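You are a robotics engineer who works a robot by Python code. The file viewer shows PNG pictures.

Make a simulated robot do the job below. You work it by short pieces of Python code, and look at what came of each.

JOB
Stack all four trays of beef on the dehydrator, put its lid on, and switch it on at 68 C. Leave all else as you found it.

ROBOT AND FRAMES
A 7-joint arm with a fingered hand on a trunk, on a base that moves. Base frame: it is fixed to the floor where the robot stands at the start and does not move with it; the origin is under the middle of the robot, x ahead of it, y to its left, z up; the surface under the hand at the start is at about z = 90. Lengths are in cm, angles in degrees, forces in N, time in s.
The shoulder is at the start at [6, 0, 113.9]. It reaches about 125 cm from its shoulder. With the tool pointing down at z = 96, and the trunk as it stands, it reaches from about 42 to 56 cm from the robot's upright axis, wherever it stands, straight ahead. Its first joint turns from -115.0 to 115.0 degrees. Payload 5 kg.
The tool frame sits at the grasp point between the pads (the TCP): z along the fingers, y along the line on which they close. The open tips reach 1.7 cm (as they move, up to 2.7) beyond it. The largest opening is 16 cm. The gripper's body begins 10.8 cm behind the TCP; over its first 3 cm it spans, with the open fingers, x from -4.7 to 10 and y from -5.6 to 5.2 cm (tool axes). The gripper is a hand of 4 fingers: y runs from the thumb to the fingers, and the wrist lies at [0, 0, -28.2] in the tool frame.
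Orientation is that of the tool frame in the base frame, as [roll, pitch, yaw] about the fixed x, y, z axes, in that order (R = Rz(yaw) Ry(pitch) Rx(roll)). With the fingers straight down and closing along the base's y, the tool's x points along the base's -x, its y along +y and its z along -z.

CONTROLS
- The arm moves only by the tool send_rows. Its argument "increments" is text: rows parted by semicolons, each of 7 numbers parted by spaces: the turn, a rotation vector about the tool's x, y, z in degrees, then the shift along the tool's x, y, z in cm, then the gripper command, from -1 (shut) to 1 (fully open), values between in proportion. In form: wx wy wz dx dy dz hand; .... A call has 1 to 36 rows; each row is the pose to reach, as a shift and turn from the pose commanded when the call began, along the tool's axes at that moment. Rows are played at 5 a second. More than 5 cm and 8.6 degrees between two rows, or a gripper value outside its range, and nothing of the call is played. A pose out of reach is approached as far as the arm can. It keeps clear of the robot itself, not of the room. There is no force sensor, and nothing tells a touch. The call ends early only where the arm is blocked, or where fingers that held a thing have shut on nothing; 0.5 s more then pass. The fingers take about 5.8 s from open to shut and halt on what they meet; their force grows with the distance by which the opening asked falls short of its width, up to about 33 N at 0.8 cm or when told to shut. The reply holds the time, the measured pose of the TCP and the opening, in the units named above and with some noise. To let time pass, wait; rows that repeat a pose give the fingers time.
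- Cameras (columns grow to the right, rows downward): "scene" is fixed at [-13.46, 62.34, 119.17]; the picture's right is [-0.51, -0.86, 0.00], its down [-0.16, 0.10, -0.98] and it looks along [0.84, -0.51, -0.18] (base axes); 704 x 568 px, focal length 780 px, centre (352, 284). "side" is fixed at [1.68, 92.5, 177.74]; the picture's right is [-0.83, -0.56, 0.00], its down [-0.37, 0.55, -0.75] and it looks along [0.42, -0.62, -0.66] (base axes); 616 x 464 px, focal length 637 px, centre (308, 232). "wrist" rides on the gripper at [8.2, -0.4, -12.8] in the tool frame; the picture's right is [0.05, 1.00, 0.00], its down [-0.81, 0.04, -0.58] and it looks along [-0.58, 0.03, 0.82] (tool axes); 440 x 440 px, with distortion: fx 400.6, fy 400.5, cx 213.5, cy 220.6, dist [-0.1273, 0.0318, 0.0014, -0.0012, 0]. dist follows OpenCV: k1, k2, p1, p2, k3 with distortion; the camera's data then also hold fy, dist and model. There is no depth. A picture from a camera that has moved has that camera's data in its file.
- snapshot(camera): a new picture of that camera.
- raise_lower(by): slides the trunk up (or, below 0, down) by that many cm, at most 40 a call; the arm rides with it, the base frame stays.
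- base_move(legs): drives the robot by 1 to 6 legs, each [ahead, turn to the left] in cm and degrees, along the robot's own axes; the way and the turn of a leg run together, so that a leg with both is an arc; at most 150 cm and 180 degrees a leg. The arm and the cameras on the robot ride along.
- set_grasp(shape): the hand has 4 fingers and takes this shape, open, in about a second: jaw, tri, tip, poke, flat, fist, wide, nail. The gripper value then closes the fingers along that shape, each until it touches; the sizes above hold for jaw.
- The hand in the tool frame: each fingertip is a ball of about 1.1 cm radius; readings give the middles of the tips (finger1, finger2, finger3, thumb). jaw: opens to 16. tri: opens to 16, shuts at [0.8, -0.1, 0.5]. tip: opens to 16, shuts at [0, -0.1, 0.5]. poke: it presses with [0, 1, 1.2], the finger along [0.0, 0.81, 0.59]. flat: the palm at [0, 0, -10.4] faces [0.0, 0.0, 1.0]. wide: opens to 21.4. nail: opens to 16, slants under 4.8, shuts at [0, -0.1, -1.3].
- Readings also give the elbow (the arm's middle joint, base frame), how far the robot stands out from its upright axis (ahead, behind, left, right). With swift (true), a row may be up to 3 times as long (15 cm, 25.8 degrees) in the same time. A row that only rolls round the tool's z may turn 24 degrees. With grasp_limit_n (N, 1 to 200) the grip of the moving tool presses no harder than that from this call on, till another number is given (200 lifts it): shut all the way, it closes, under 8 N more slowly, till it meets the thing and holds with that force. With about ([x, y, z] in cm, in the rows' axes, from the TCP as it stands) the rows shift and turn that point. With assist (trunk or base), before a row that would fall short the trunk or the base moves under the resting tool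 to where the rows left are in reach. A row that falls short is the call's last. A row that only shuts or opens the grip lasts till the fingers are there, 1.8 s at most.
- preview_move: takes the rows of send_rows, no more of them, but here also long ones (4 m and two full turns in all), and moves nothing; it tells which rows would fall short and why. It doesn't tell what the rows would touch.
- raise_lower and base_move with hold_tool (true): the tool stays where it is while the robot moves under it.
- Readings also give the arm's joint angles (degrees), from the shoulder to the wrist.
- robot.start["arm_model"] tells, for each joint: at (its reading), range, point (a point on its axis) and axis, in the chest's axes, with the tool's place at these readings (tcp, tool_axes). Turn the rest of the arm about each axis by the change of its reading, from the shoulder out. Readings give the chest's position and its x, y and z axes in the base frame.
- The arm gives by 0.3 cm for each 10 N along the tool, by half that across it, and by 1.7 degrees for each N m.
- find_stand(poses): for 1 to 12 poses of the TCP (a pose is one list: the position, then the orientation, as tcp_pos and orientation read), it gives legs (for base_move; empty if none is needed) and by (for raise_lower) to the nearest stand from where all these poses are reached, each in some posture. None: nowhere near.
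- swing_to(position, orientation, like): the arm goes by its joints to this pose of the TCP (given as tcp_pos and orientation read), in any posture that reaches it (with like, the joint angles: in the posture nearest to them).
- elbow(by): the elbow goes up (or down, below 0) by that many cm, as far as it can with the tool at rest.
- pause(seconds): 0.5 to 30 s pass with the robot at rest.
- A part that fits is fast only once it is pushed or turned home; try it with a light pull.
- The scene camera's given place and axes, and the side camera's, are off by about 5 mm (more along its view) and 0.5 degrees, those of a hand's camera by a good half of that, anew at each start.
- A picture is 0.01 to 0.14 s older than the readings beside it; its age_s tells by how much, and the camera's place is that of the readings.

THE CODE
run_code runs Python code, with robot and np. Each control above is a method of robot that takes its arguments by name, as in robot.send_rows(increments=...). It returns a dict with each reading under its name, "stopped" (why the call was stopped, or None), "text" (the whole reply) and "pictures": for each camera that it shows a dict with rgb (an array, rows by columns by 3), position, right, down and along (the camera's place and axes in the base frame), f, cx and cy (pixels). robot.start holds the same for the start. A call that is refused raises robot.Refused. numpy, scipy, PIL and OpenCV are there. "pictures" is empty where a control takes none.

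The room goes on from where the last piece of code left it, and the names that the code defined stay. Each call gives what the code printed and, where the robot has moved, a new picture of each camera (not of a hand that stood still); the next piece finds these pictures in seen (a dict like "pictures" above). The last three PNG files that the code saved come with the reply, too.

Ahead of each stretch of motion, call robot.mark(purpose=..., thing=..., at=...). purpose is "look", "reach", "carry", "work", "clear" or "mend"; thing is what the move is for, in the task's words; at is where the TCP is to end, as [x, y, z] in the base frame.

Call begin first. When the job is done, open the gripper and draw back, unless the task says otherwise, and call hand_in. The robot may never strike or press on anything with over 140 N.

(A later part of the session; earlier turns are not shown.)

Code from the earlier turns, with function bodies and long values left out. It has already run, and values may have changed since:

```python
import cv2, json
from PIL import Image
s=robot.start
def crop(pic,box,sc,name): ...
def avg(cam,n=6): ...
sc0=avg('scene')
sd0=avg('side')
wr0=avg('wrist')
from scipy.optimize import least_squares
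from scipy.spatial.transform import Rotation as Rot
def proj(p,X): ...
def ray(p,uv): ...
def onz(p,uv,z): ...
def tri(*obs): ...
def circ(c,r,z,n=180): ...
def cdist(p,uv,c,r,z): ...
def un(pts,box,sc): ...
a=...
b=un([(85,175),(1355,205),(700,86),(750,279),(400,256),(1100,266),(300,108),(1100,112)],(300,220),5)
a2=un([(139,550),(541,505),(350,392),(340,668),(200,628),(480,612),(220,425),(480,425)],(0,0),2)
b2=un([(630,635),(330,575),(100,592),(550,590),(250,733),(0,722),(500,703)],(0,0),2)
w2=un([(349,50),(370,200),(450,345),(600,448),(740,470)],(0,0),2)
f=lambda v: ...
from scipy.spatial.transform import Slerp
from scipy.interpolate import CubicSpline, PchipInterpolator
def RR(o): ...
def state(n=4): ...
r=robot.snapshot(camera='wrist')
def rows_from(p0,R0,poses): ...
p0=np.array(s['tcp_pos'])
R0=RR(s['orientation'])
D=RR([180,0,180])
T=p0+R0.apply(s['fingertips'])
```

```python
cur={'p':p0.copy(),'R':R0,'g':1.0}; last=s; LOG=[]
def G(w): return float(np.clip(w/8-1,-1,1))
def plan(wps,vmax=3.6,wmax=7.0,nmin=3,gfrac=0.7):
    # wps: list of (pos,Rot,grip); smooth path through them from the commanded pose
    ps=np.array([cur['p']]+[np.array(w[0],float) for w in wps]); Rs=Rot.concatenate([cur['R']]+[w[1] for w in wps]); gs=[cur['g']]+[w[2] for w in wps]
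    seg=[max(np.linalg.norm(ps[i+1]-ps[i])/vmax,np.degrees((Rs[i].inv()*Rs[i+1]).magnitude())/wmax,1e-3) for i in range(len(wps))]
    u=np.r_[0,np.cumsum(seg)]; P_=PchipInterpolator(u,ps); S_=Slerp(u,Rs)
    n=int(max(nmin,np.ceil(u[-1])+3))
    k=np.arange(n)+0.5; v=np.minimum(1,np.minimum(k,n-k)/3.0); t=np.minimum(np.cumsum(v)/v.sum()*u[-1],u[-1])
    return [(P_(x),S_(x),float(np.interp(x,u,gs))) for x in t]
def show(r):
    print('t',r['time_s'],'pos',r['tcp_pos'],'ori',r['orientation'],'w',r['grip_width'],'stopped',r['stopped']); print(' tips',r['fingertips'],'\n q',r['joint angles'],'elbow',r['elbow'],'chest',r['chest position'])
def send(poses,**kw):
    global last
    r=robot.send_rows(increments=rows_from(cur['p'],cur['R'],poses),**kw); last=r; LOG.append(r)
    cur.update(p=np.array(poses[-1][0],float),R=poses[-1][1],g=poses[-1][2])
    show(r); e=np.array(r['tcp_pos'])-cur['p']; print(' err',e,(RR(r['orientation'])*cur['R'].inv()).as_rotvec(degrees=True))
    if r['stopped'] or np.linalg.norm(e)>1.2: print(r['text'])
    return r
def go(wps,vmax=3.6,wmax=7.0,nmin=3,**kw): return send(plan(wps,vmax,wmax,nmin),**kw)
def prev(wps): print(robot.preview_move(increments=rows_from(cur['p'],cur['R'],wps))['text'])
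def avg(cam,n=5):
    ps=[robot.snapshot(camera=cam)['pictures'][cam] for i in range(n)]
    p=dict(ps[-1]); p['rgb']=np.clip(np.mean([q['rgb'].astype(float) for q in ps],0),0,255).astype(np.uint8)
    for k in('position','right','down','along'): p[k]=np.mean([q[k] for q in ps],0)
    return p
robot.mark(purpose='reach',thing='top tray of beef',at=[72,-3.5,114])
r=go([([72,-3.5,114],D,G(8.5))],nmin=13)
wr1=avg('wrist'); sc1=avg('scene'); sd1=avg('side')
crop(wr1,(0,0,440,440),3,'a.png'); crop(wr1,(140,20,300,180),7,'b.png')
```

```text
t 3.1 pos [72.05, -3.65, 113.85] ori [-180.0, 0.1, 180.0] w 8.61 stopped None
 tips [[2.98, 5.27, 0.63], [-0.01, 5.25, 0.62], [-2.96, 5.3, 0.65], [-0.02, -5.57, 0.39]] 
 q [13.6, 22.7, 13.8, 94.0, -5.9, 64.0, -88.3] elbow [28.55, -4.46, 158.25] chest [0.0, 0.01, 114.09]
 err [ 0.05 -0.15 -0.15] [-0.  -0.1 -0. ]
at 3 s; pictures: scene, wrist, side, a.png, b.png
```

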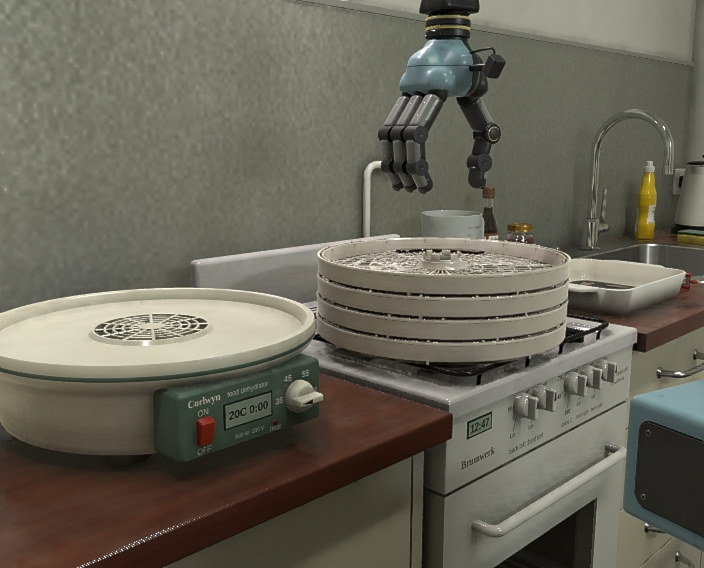

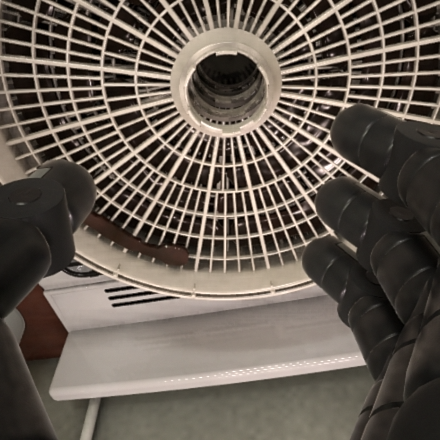

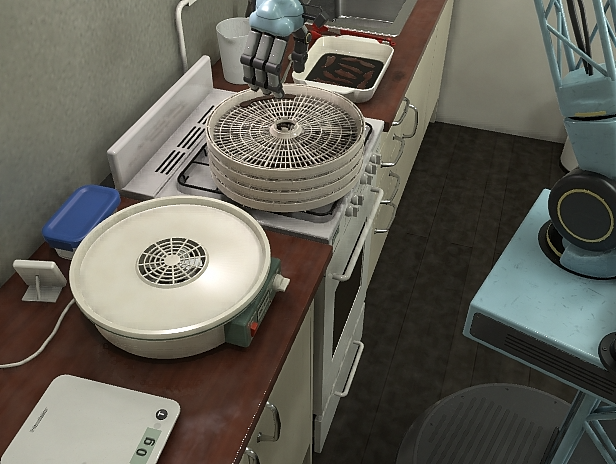

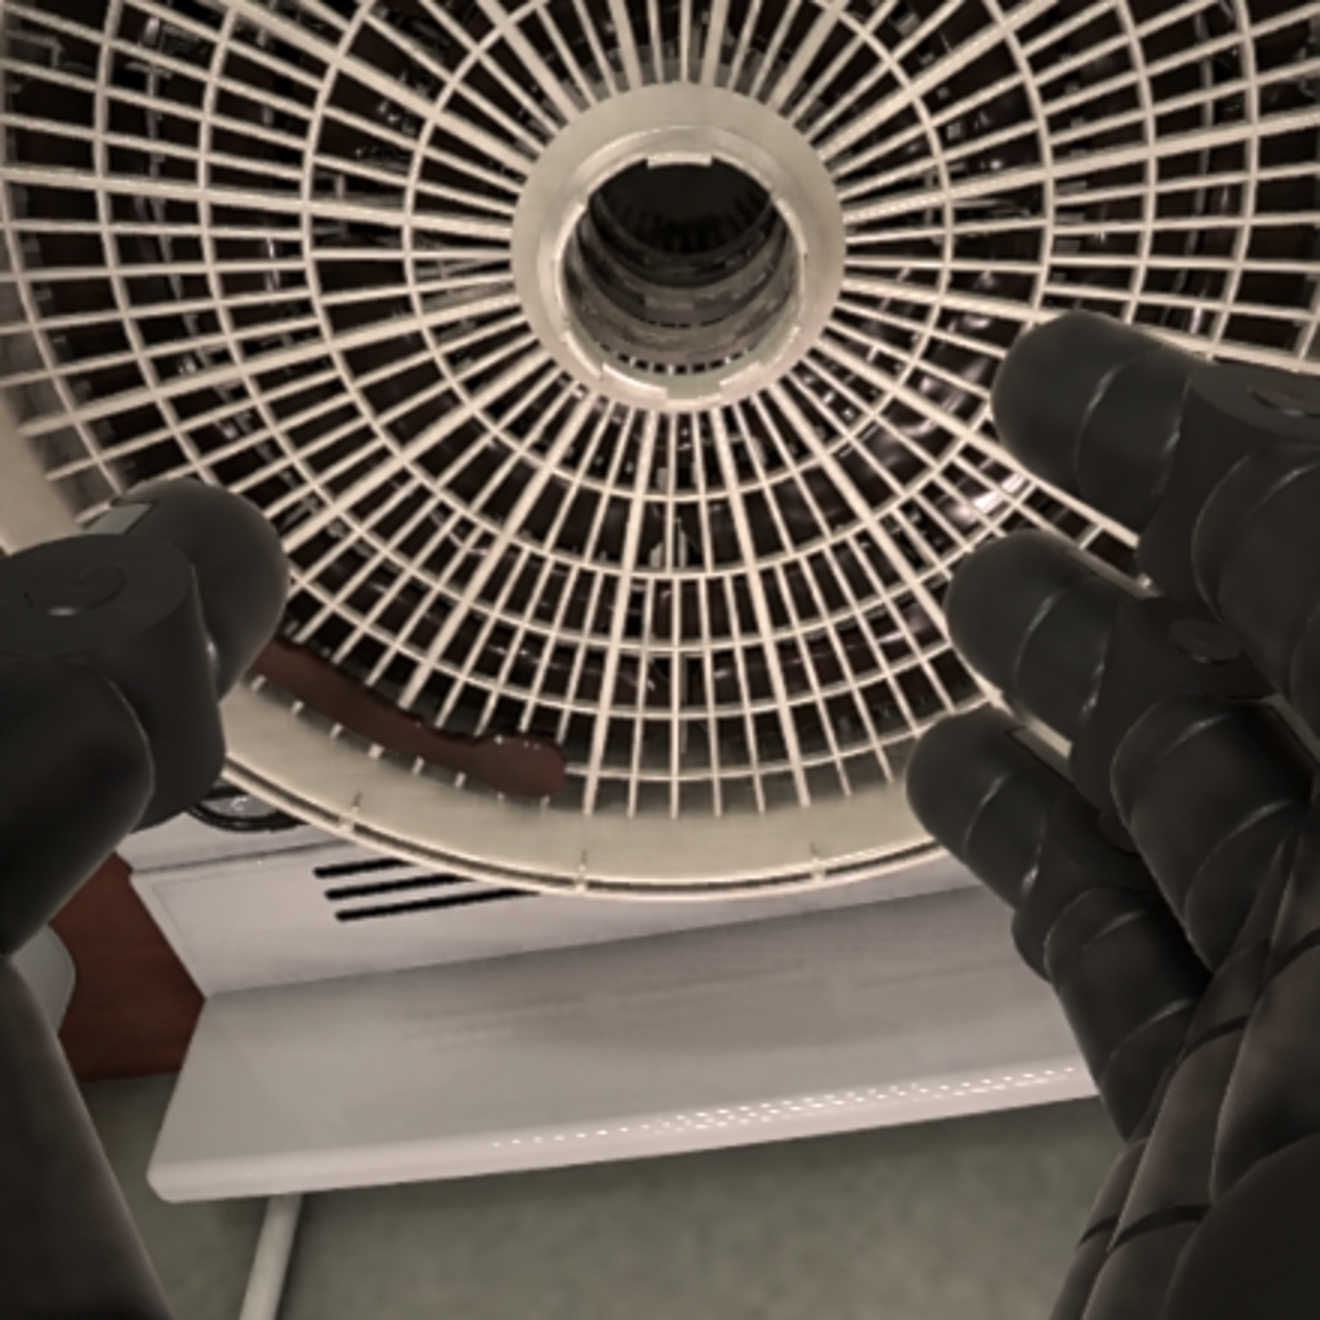

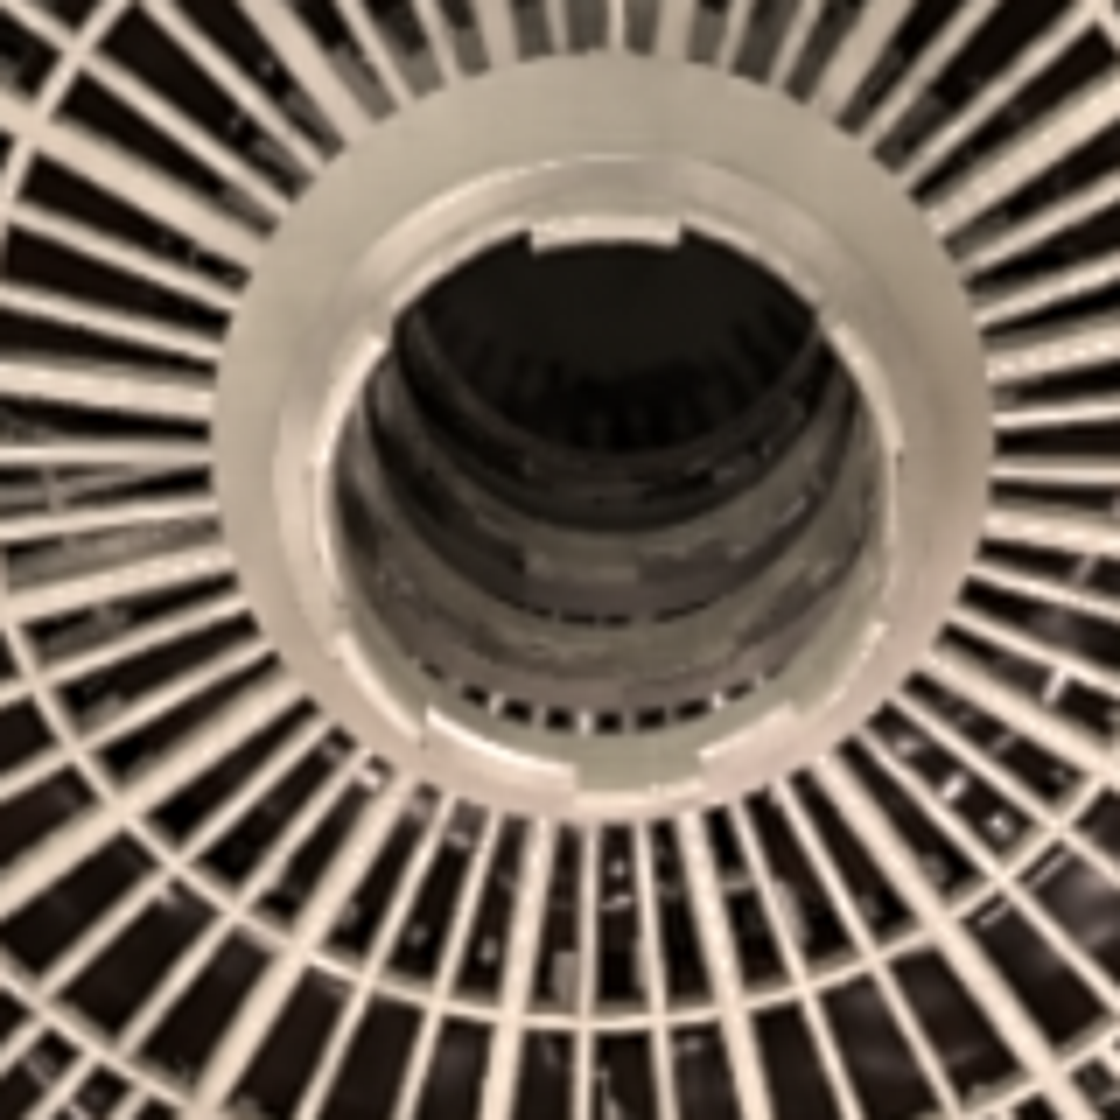

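```python
r1=r
T1=np.array(r['tcp_pos'])+RR(r['orientation']).apply(r['fingertips'])
print((proj(wr1,T1)+.5)*3)
print((proj(sc1,T1)-[360,130]+.5)*8); print((proj(sd1,T1)-[220,40]+.5)*10)
crop(sc1,(360,130,520,290),8,'a.png'); crop(sd1,(220,40,340,160),10,'b.png'); crop(sd1,(55,140,305,370),5,'c.png')
```

```text
[[1070.82  394.21]
 [1015.37  603.25]
 [ 972.37  770.57]
 [ 194.7   575.83]]
[[531.61 435.12]
 [425.8  425.11]
 [322.92 418.17]
 [931.2  393.68]]
[[624.27 590.31]
 [504.41 547.35]
 [386.44 508.93]
 [807.19 325.24]]
at 3 s; pictures: a.png, b.png, c.png
```

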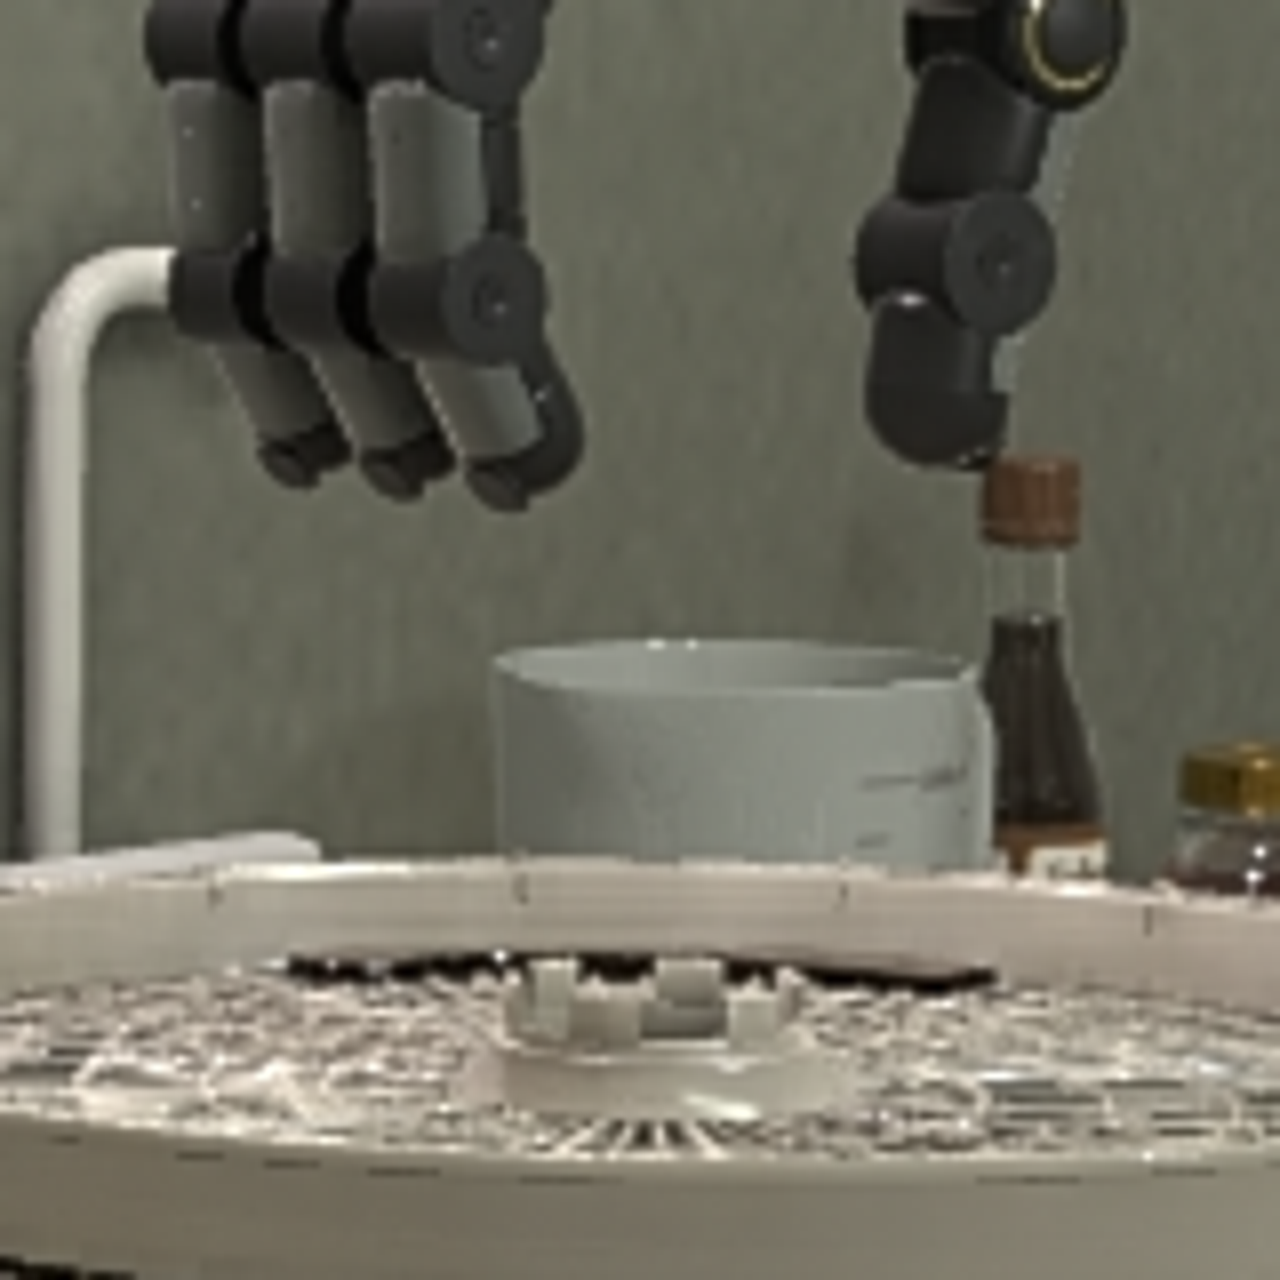

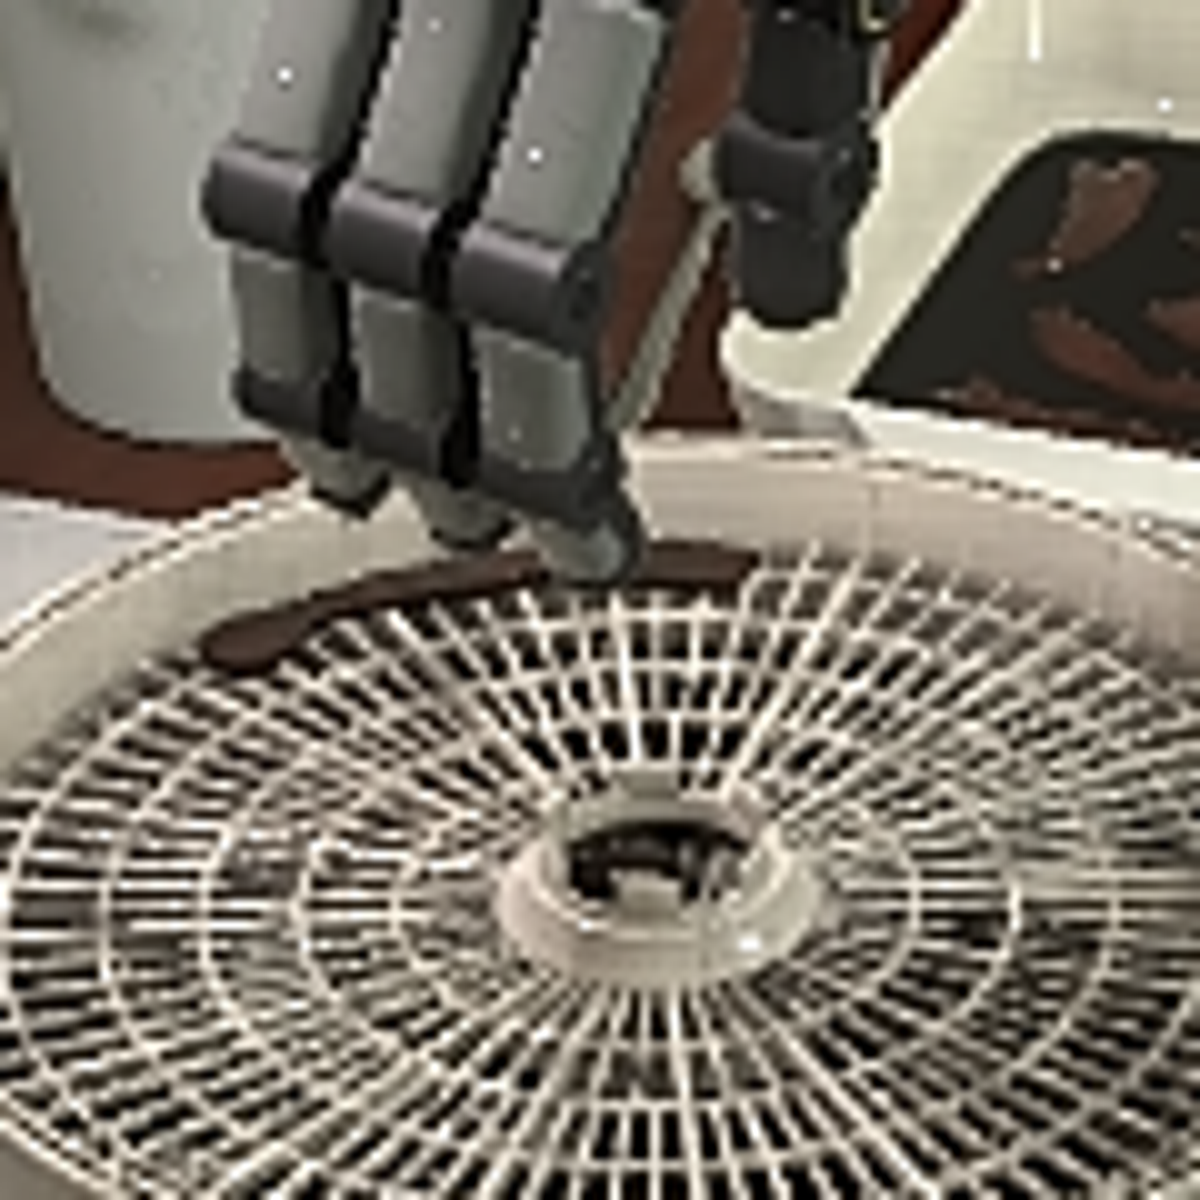

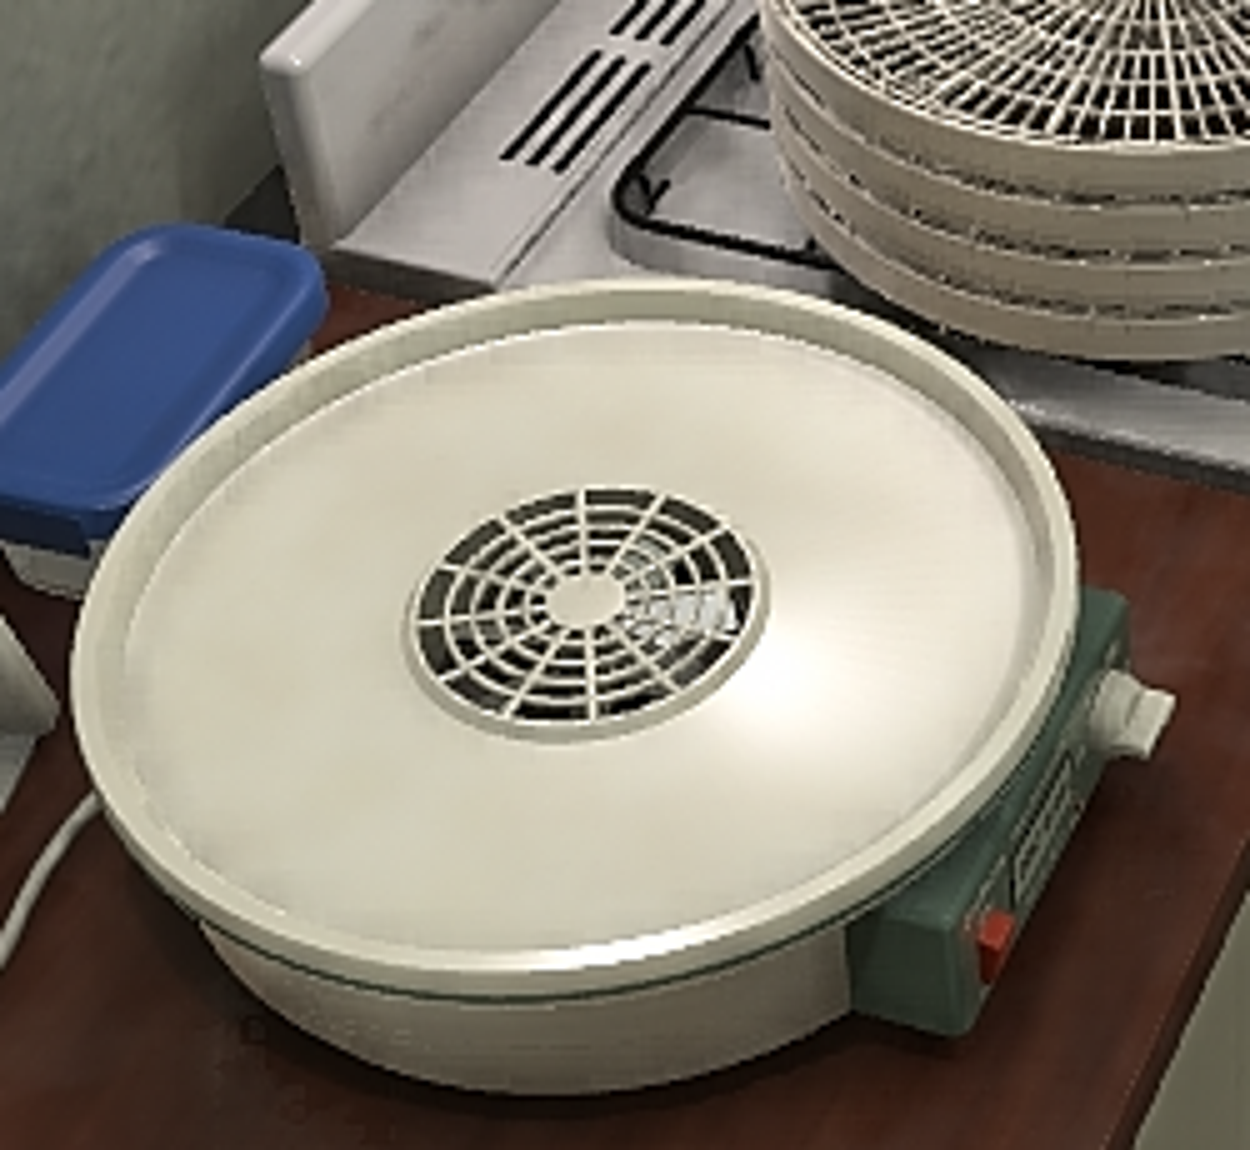

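```python
for p_,n_ in((sc0,'scene'),(sc1,'scene'),(sd0,'side'),(sd1,'side'),(wr0,'wrist'),(wr1,'wrist')): p_['name']=n_
def corr(p,v):
    A=np.c_[p['right'],p['down'],p['along']]; q=dict(p)
    B=A@Rot.from_rotvec(v[:3],degrees=True).as_matrix()
    q.update(position=p['position']+A@v[3:],right=B[:,0],down=B[:,1],along=B[:,2]); return q
u1=lambda pt,box,sc:un([pt],box,sc)[0]
KN=[(sc0,T[0],u1((262,1003),(150,0),6),1),(sc0,T[3],u1((1078,968),(150,0),6),1),
(sd0,T[0],u1((318,1025),(130,20),7),1),(sd0,T[1],u1((222,985),(130,20),7),1),(sd0,T[2],u1((132,943),(130,20),7),1),(sd0,T[3],u1((718,636),(130,20),7),1),
(sc1,T1[0],u1((523,432),(360,130),8),1),(sc1,T1[3],u1((930,402),(360,130),8),1),
(sd1,T1[0],u1((585,533),(220,40),10),1),(sd1,T1[3],u1((788,272),(220,40),10),1),
(wr1,T1[0],u1((1080,395),(0,0),3),3),(wr1,T1[1],u1((1027,608),(0,0),3),3),(wr1,T1[2],u1((978,778),(0,0),3),3),(wr1,T1[3],u1((190,578),(0,0),3),3)]
W5=lambda p:(wr0,u1(p,(0,0),5)); S5=lambda p:(sd1,u1(p,(55,140),5))
PT={'v1':[W5((565,1223)),S5((556,170))],'v2':[W5((580,1267)),S5((528,164))],'v3':[W5((600,1307)),S5((503,159))],'v4':[W5((238,1278)),S5((648,65))],'v5':[W5((258,1316)),S5((622,58))],
'fan':[S5((587,600)),(wr0,u1((826,80),(0,0),2)),(sc0,u1((303,650),(0,0),2))],
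'strip':[(wr1,u1((565,765),(0,0),3)),(sd1,u1((200,650),(220,40),10)),(sc1,u1((290,968),(360,130),8))],
'corner':[(sd0,u1((663,492),(0,0),2)),(sc0,u1((904,827),(0,0),2))],
'knobL':[S5((1148,745)),(sc0,u1((968,425),(140,330),6))],'knobR':[S5((1174,697)),(sc0,u1((1097,385),(140,330),6))],
'rock':[S5((1007,935)),(sc0,u1((412,558),(140,330),6))]}
CI={'tray':([72,-3.5,17,103],[(sd0,a),(sc0,b),(wr1,un([(225,785),(400,855),(560,893),(680,900),(820,888),(945,856)],(0,0),3)),(wr0,un([(287,800),(278,650),(262,1000),(160,1190),(75,1275),(215,380),(140,200)],(0,0),5))]),
'cone':([72,-3.5,3.3,101.5],[(wr1,un([(212,430),(995,430),(610,52),(610,817),(330,160),(880,160),(330,705),(880,705)],(140,20),7)),(sd1,un([(495,900),(828,895),(660,990)],(220,40),10)),(sc1,un([(660,1120)],(360,130),8))]),
'teeth':([72,-3.5,2.5,103],[(wr1,un([(605,218),(365,340),(312,460),(903,450),(845,325),(428,730),(575,793),(705,778),(800,718)],(140,20),7)),(sc1,un([(690,958),(555,962),(610,995),(750,992)],(360,130),8)),(sd1,un([(660,770),(645,880)],(220,40),10))]),
'floor':([65.7,39.4,15.5,99],[(sd1,un([(640,320),(450,345),(300,415),(180,540),(850,355),(980,470)],(55,140),5)),(sc0,un([(330,600),(100,617),(520,612)],(0,0),2)),(wr0,un([(389,50),(410,185),(480,315),(600,400),(750,433)],(0,0),2))]),
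'rim':([65.7,39.4,17,100],[(sd1,un([(640,278),(400,318),(200,435),(72,680),(900,325),(1050,470),(1080,590)],(55,140),5)),(sc0,un([(330,575),(100,592),(550,590),(630,635)],(0,0),2)),(wr0,w2)]),
'fanring':([65.7,39.4,5,99.5],[(sd1,un([(612,487),(415,625),(755,585),(560,720),(480,530),(700,668)],(55,140),5)),(wr0,un([(668,90),(700,178),(800,231),(686,15)],(0,0),2)),(sc0,un([(188,665),(416,648),(300,627),(300,681)],(0,0),2))])}
def sdist(p,uv,v):
    q=proj(p,circ(v[:2],v[2],v[3],721)); ok=(np.abs(q-[p['cx'],p['cy']]).max(1)<600)
    d=np.linalg.norm(uv[:,None]-q[None,:-1],axis=2); i=d.argmin(1); t=q[i+1]-q[i]; t/=np.linalg.norm(t,axis=1)[:,None]
    e=uv-q[i]; return e[:,0]*t[:,1]-e[:,1]*t[:,0]
names=['scene','side','wrist']
def BA():
    global CAL,EST
    x0=np.r_[np.zeros(18),np.concatenate([tri(*o)[0] for o in PT.values()]),np.concatenate([c[0] for c in CI.values()])]
    def F(x,verbose=False):
        C={n:x[6*i:6*i+6] for i,n in enumerate(names)}; c=lambda p:corr(p,C[p['name']])
        o=[C['scene']/[.4,.4,.4,.4,.4,.7],C['side']/[.4,.4,.4,.4,.4,.7],C['wrist']/[.25,.25,.25,.2,.2,.3]]
        for p,X,uv,sg in KN: o.append((proj(c(p),X)[0]-uv)/sg)
        if verbose: print('kn',np.concatenate(o[3:]))
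        k=18
        for n,ob in PT.items():
            e=np.concatenate([proj(c(p),x[k:k+3])[0]-uv for p,uv in ob]); o.append(e)
            if verbose: print(n,x[k:k+3],e); EST[n]=x[k:k+3]
            k+=3
        for n,(_,ob) in CI.items():
            e=np.concatenate([sdist(c(p),uv,x[k:k+4]) for p,uv in ob]); o.append(e)
            if verbose: print(n,x[k:k+4],'rms',e.std()); EST[n]=x[k:k+4]
            k+=4
        return np.concatenate(o)
    r=least_squares(F,x0,loss='soft_l1'); EST={}; F(r.x,True)
    CAL={n:r.x[6*i:6*i+6] for i,n in enumerate(names)}; print(CAL)
BA()
C=lambda p:corr(p,CAL[p['name']])
```

```text
kn [-1.46 -0.92 -0.53 -1.26  1.25  0.48  0.94  0.19  0.83  0.04  0.    0.08
  0.59  0.58 -0.45 -0.74  1.15  0.71 -0.74  0.27 -0.62  0.36 -0.84 -0.18
 -0.13 -0.58  1.18  0.46]
v1 [92.52 13.78 91.13] [0.04 0.15 0.23 0.15]
v2 [94.13 13.96 90.9 ] [0.03 0.15 0.22 0.16]
v3 [95.35 14.37 90.98] [-0.01 -0.03 -0.04 -0.03]
v4 [95.22  4.78 90.65] [0.02 0.08 0.12 0.07]
v5 [96.53  5.07 90.65] [0.05 0.22 0.34 0.23]
fan [65.42 39.43 99.78] [-0.52 -0.54  0.07 -0.13  0.14  0.26]
strip [ 84.89  -4.91 101.93] [0.37 1.13 1.33 1.39 1.25 0.43]
corner [49.49 11.9  90.01] [ 0.39 -0.33 -0.23  0.13]
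knobL [47.47 31.12 95.49] [-0.48  0.55  0.3  -0.18]
knobR [48.05 28.57 95.5 ] [-0.04  0.04  0.02 -0.02]
rock [46.39 40.52 95.48] [ 0.07 -0.1  -0.05  0.03]
tray [ 71.13  -2.87  17.13 103.52] rms 0.8443667181027006
cone [ 71.01  -2.77   3.45 101.85] rms 0.42802795870634736
teeth [ 70.94  -2.79   2.45 103.79] rms 0.4052052887101955
floor [65.41 39.54 15.8  99.32] rms 1.5560443512998292
rim [ 65.47  39.4   17.08 100.55] rms 0.9046414180320886
fanring [65.34 39.47  5.83 99.74] rms 0.814244758018997
{'scene': array([-0.14,  0.12, -0.26, -0.12, -0.23, -0.14]), 'side': array([-0.34,  0.17, -0.03,  0.16,  0.16,  0.21]), 'wrist': array([-0.16, -0.2 ,  0.19, -0.02, -0.11, -0.04])}
at 3 s; pictures: none, as the robot has not moved
```

```python
ps=[robot.snapshot(camera='wrist')['pictures']['wrist'] for i in range(8)]
print(np.array([p['position'] for p in ps])); print(wr0['position'],wr1['position'],r1['pictures'].keys())
print(np.array([p['along'] for p in ps])*100)
```

```text
[[ 63.82  -3.82 126.63]
 [ 63.82  -3.82 126.63]
 [ 63.82  -3.82 126.63]
 [ 63.82  -3.82 126.63]
 [ 63.82  -3.82 126.63]
 [ 63.82  -3.82 126.63]
 [ 63.82  -3.82 126.63]
 [ 63.82  -3.82 126.63]]
[ 61.11  24.88 129.56] [ 63.82  -3.82 126.63] dict_keys([])
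[[ 57.79   2.96 -81.55]
 [ 57.79   2.96 -81.55]
 [ 57.79   2.96 -81.55]
 [ 57.79   2.96 -81.55]
 [ 57.79   2.96 -81.55]
 [ 57.79   2.96 -81.55]
 [ 57.79   2.96 -81.55]
 [ 57.79   2.96 -81.55]]
at 3 s; pictures: none, as the robot has not moved
```

```python
_avg=avg
def pic(cam,n=4):
    p=_avg(cam,n); p['name']=cam; return p
cur['p']=np.array([72.02,-3.5,113.85])
robot.mark(purpose='reach',thing='top tray of beef',at=[71,-2.7,103.75])
r=go([([71,-2.7,108],D,G(7.2)),([71,-2.7,103.75],D,G(6.6))],vmax=2.2)
wr2=pic('wrist'); sc2=pic('scene'); sd2=pic('side')
crop(wr2,(0,0,440,440),3,'a.png'); crop(sc2,(380,190,510,300),9,'b.png'); print(wr2['position'])
```

```text
t 5.2 pos [71.11, -2.63, 103.83] ori [-179.9, 0.1, 180.0] w 6.61 stopped None
 tips [[3.02, 4.4, 0.57], [-0.02, 4.37, 0.68], [-3.03, 4.47, 0.62], [-0.02, -4.48, 0.4]] 
 q [12.6, 26.9, 13.2, 101.3, -7.6, 52.6, -86.1] elbow [31.99, -4.97, 156.62] chest [-0.02, 0.01, 114.1]
 err [0.11 0.07 0.08] [-0.1 -0.1 -0. ]
[ 62.96  -3.01 116.53]
at 5 s; pictures: scene, wrist, side, a.png, b.png
```

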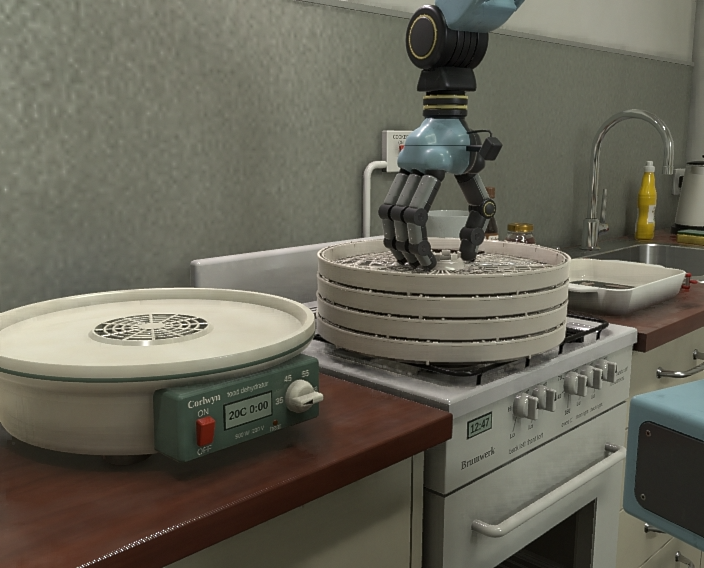

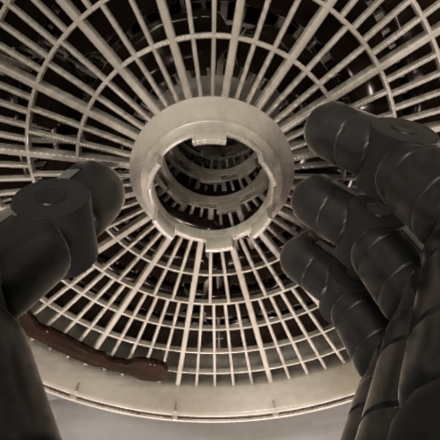

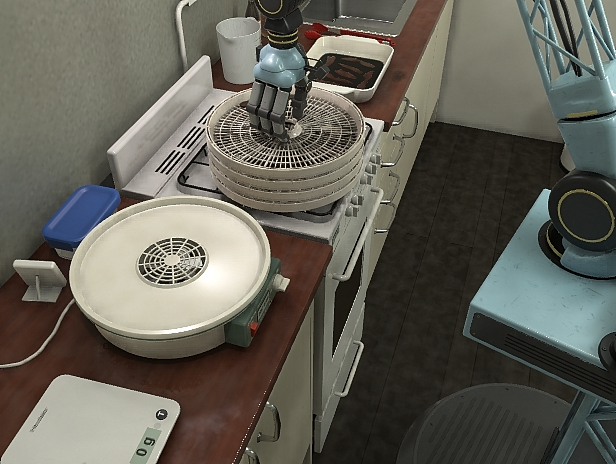

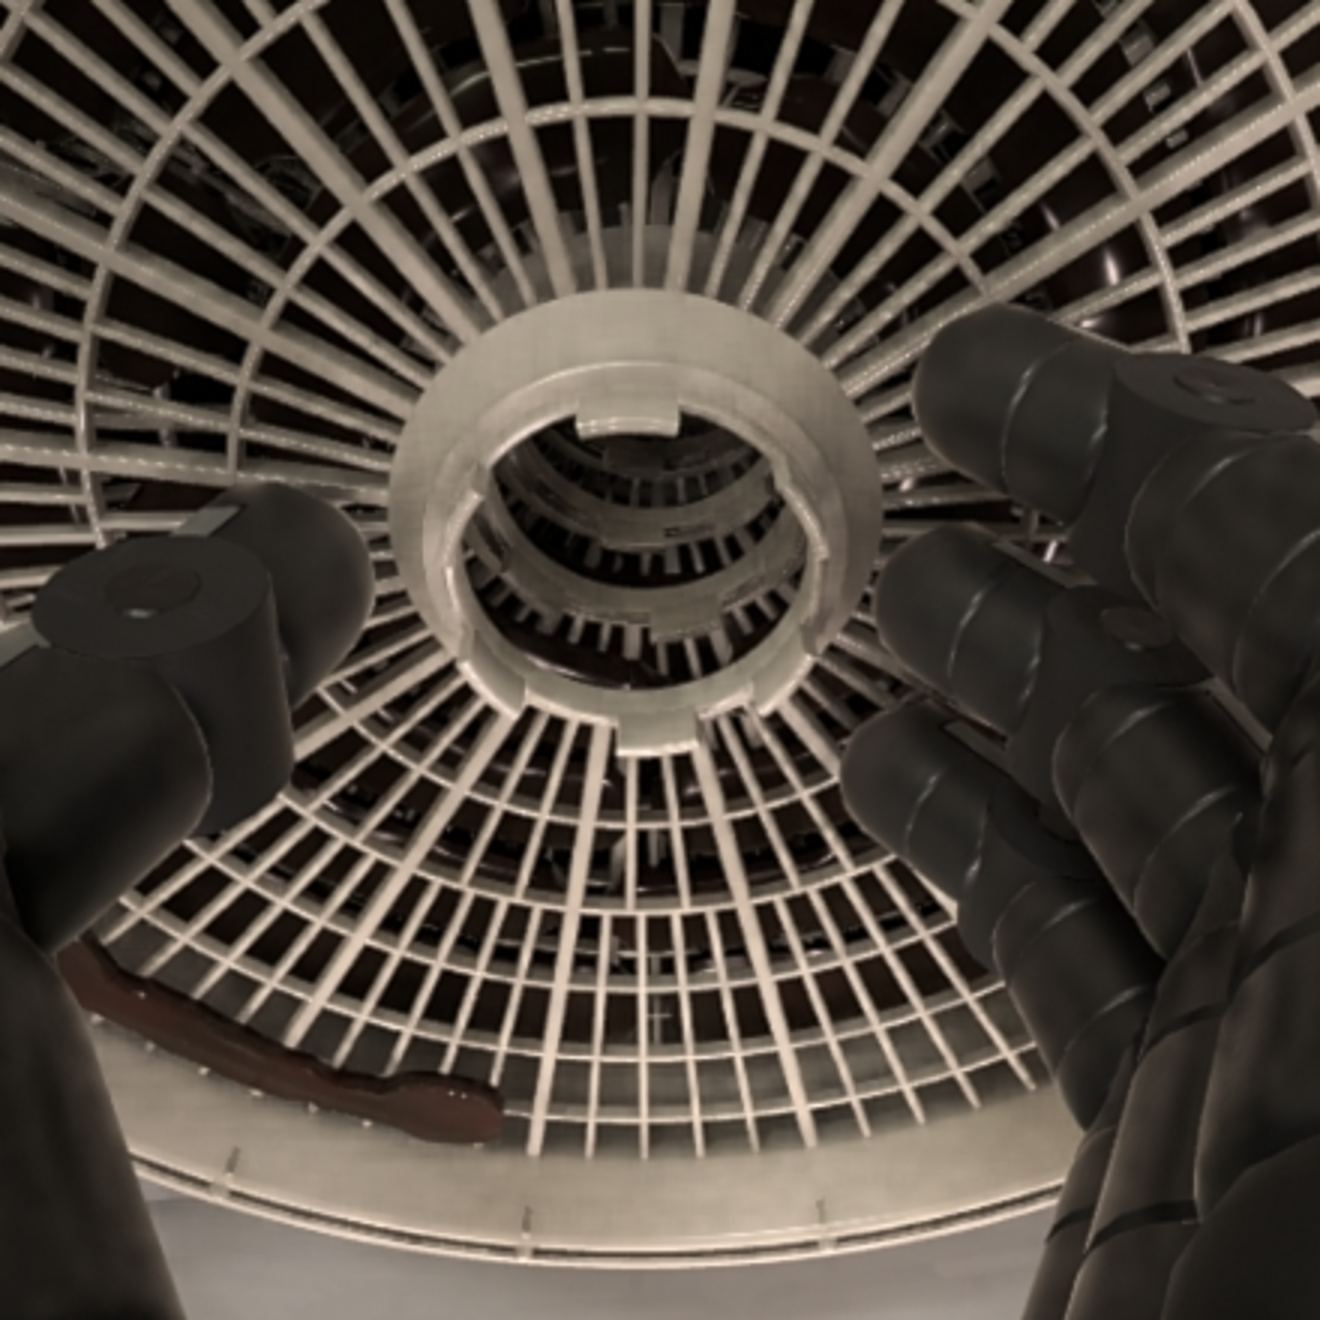

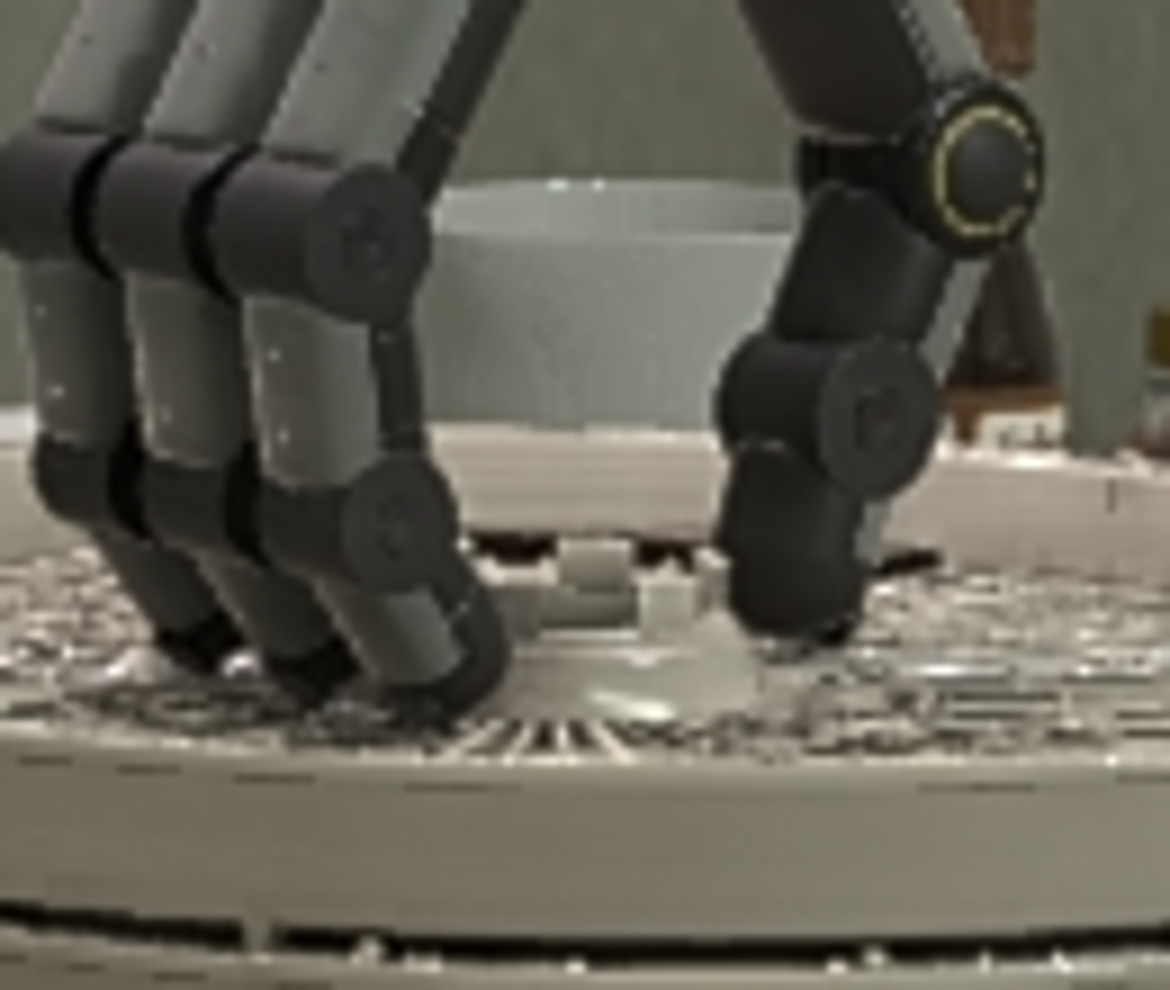

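```python
CI['cone'][1].append((wr2,un([(388,505),(882,505),(632,288),(470,343),(800,343),(425,620)],(0,0),3)))
CI['teeth'][1].append((wr2,un([(628,419),(472,492),(445,565),(829,555),(793,487),(617,757),(697,749),(515,718),(458,665),(760,712),(813,660)],(0,0),3)))
CI['tray'][1].append((wr2,un([(140,1172),(330,1240),(600,1269),(850,1250),(1058,1197)],(0,0),3)))
PT['strip'].append((wr2,u1((503,1110),(0,0),3)))
W1=lambda p:(wr1,u1(p,(0,0),3)); W2=lambda p:(wr2,u1(p,(0,0),3))
PT['rib1']=[W1((582,886)),W2((526,1255))]; PT['rib2']=[W1((819,877)),W2((825,1241))]; PT['rib0']=[W1((348,826)),W2((222,1193))]
PT['m1']=[W1((669,498)),W2((631,824))]; PT['m2']=[W1((673,716)),W2((641,1059))]
CI['ring1']=([71,-2.8,5.6,101.6],[(wr1,un([(407,235),(947,235),(669,498),(500,30),(850,22),(490,420),(860,425)],(0,0),3)),(wr2,un([(640,104),(232,465),(355,205),(915,205),(631,824),(400,740),(790,790)],(0,0),3))])
CI['conetop']=([71,-2.8,2.8,102.8],[(wr1,un([(610,155),(275,450),(370,250),(800,215)],(140,20),7)),(wr2,un([(630,363),(423,540),(490,410),(780,410),(846,540)],(0,0),3)),(sc2,un([(560,653)],(380,190),9))])
BA()
```

```text
kn [-1.41 -0.92 -0.52 -1.28  1.28  0.47  0.97  0.18  0.86  0.03  0.03  0.08
  0.59  0.55 -0.45 -0.77  1.18  0.72 -0.71  0.28 -0.64  0.4  -0.86 -0.19
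 -0.15 -0.62  1.29  0.45]
v1 [92.54 13.79 91.13] [0.04 0.14 0.22 0.15]
v2 [94.14 13.97 90.9 ] [0.03 0.14 0.21 0.15]
v3 [95.36 14.38 90.99] [-0.01 -0.04 -0.06 -0.05]
v4 [95.23  4.79 90.65] [0.02 0.07 0.11 0.07]
v5 [96.55  5.08 90.66] [0.05 0.22 0.33 0.22]
fan [65.42 39.44 99.79] [-0.5  -0.5   0.06 -0.13  0.12  0.24]
strip [ 84.91  -4.93 101.85] [0.11 0.56 1.39 1.62 1.31 0.87 0.18 0.31]
corner [49.51 11.9  89.99] [ 0.39 -0.33 -0.23  0.13]
knobL [47.48 31.12 95.48] [-0.49  0.56  0.31 -0.18]
knobR [48.06 28.57 95.49] [-0.04  0.05  0.03 -0.02]
rock [46.39 40.53 95.48] [ 0.06 -0.08 -0.04  0.03]
rib1 [ 87.69  -4.37 103.58] [-0.14 -0.02  0.11  0.02]
rib2 [ 87.32   2.07 103.31] [-0.8   0.02  0.56 -0.01]
rib0 [ 85.85 -10.6  103.51] [-0.18 -0.06  0.14  0.05]
m1 [ 76.77  -2.61 101.64] [ 0.19  0.02 -0.14 -0.02]
m2 [ 83.13  -2.13 101.73] [-0.06 -0.01  0.05  0.  ]
tray [ 71.17  -2.9   17.13 103.48] rms 0.9265538490561639
cone [ 71.01  -2.78   3.45 101.85] rms 0.38990118688647
teeth [ 70.94  -2.78   2.46 103.82] rms 0.7313905326421059
floor [65.4  39.55 15.82 99.32] rms 1.5667870814285658
rim [ 65.48  39.41  17.08 100.54] rms 0.9038134281608913
fanring [65.34 39.48  5.83 99.74] rms 0.8253722974013786
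ring1 [ 71.13  -2.77   5.68 101.46] rms 0.9712246054645101
conetop [ 71.04  -2.79   2.83 102.72] rms 0.3520339946815835
{'scene': array([-0.14,  0.12, -0.25, -0.11, -0.22, -0.16]), 'side': array([-0.33,  0.16, -0.03,  0.18,  0.17,  0.2 ]), 'wrist': array([-0.18, -0.17,  0.19, -0.03, -0.11, -0.06])}
at 5 s; pictures: none, as the robot has not moved
```

```python
def grip(g,n=1,**kw): return send([(cur['p'],cur['R'],g)]*n,**kw)
r=grip(-1,2,grasp_limit_n=28)
wr3=pic('wrist'); sc3=pic('scene')
crop(wr3,(0,0,440,440),3,'a.png'); crop(sc3,(380,190,510,300),9,'b.png'); print(wr3['position'])
```

```text
t 7.5 pos [71.12, -2.77, 103.82] ori [-180.0, 0.1, 180.0] w 4.17 stopped None
 tips [[2.99, 2.32, 0.69], [-0.04, 3.62, 0.66], [-3.04, 2.0, 0.63], [-0.03, -3.83, 0.36]] 
 q [12.7, 26.9, 13.3, 101.3, -7.5, 52.6, -86.2] elbow [31.99, -4.97, 156.62] chest [-0.01, 0.01, 114.09]
 err [ 0.12 -0.07  0.07] [-0.  -0.1 -0. ]
[ 62.97  -3.02 116.58]
at 8 s; pictures: scene, wrist, side, a.png, b.png
```

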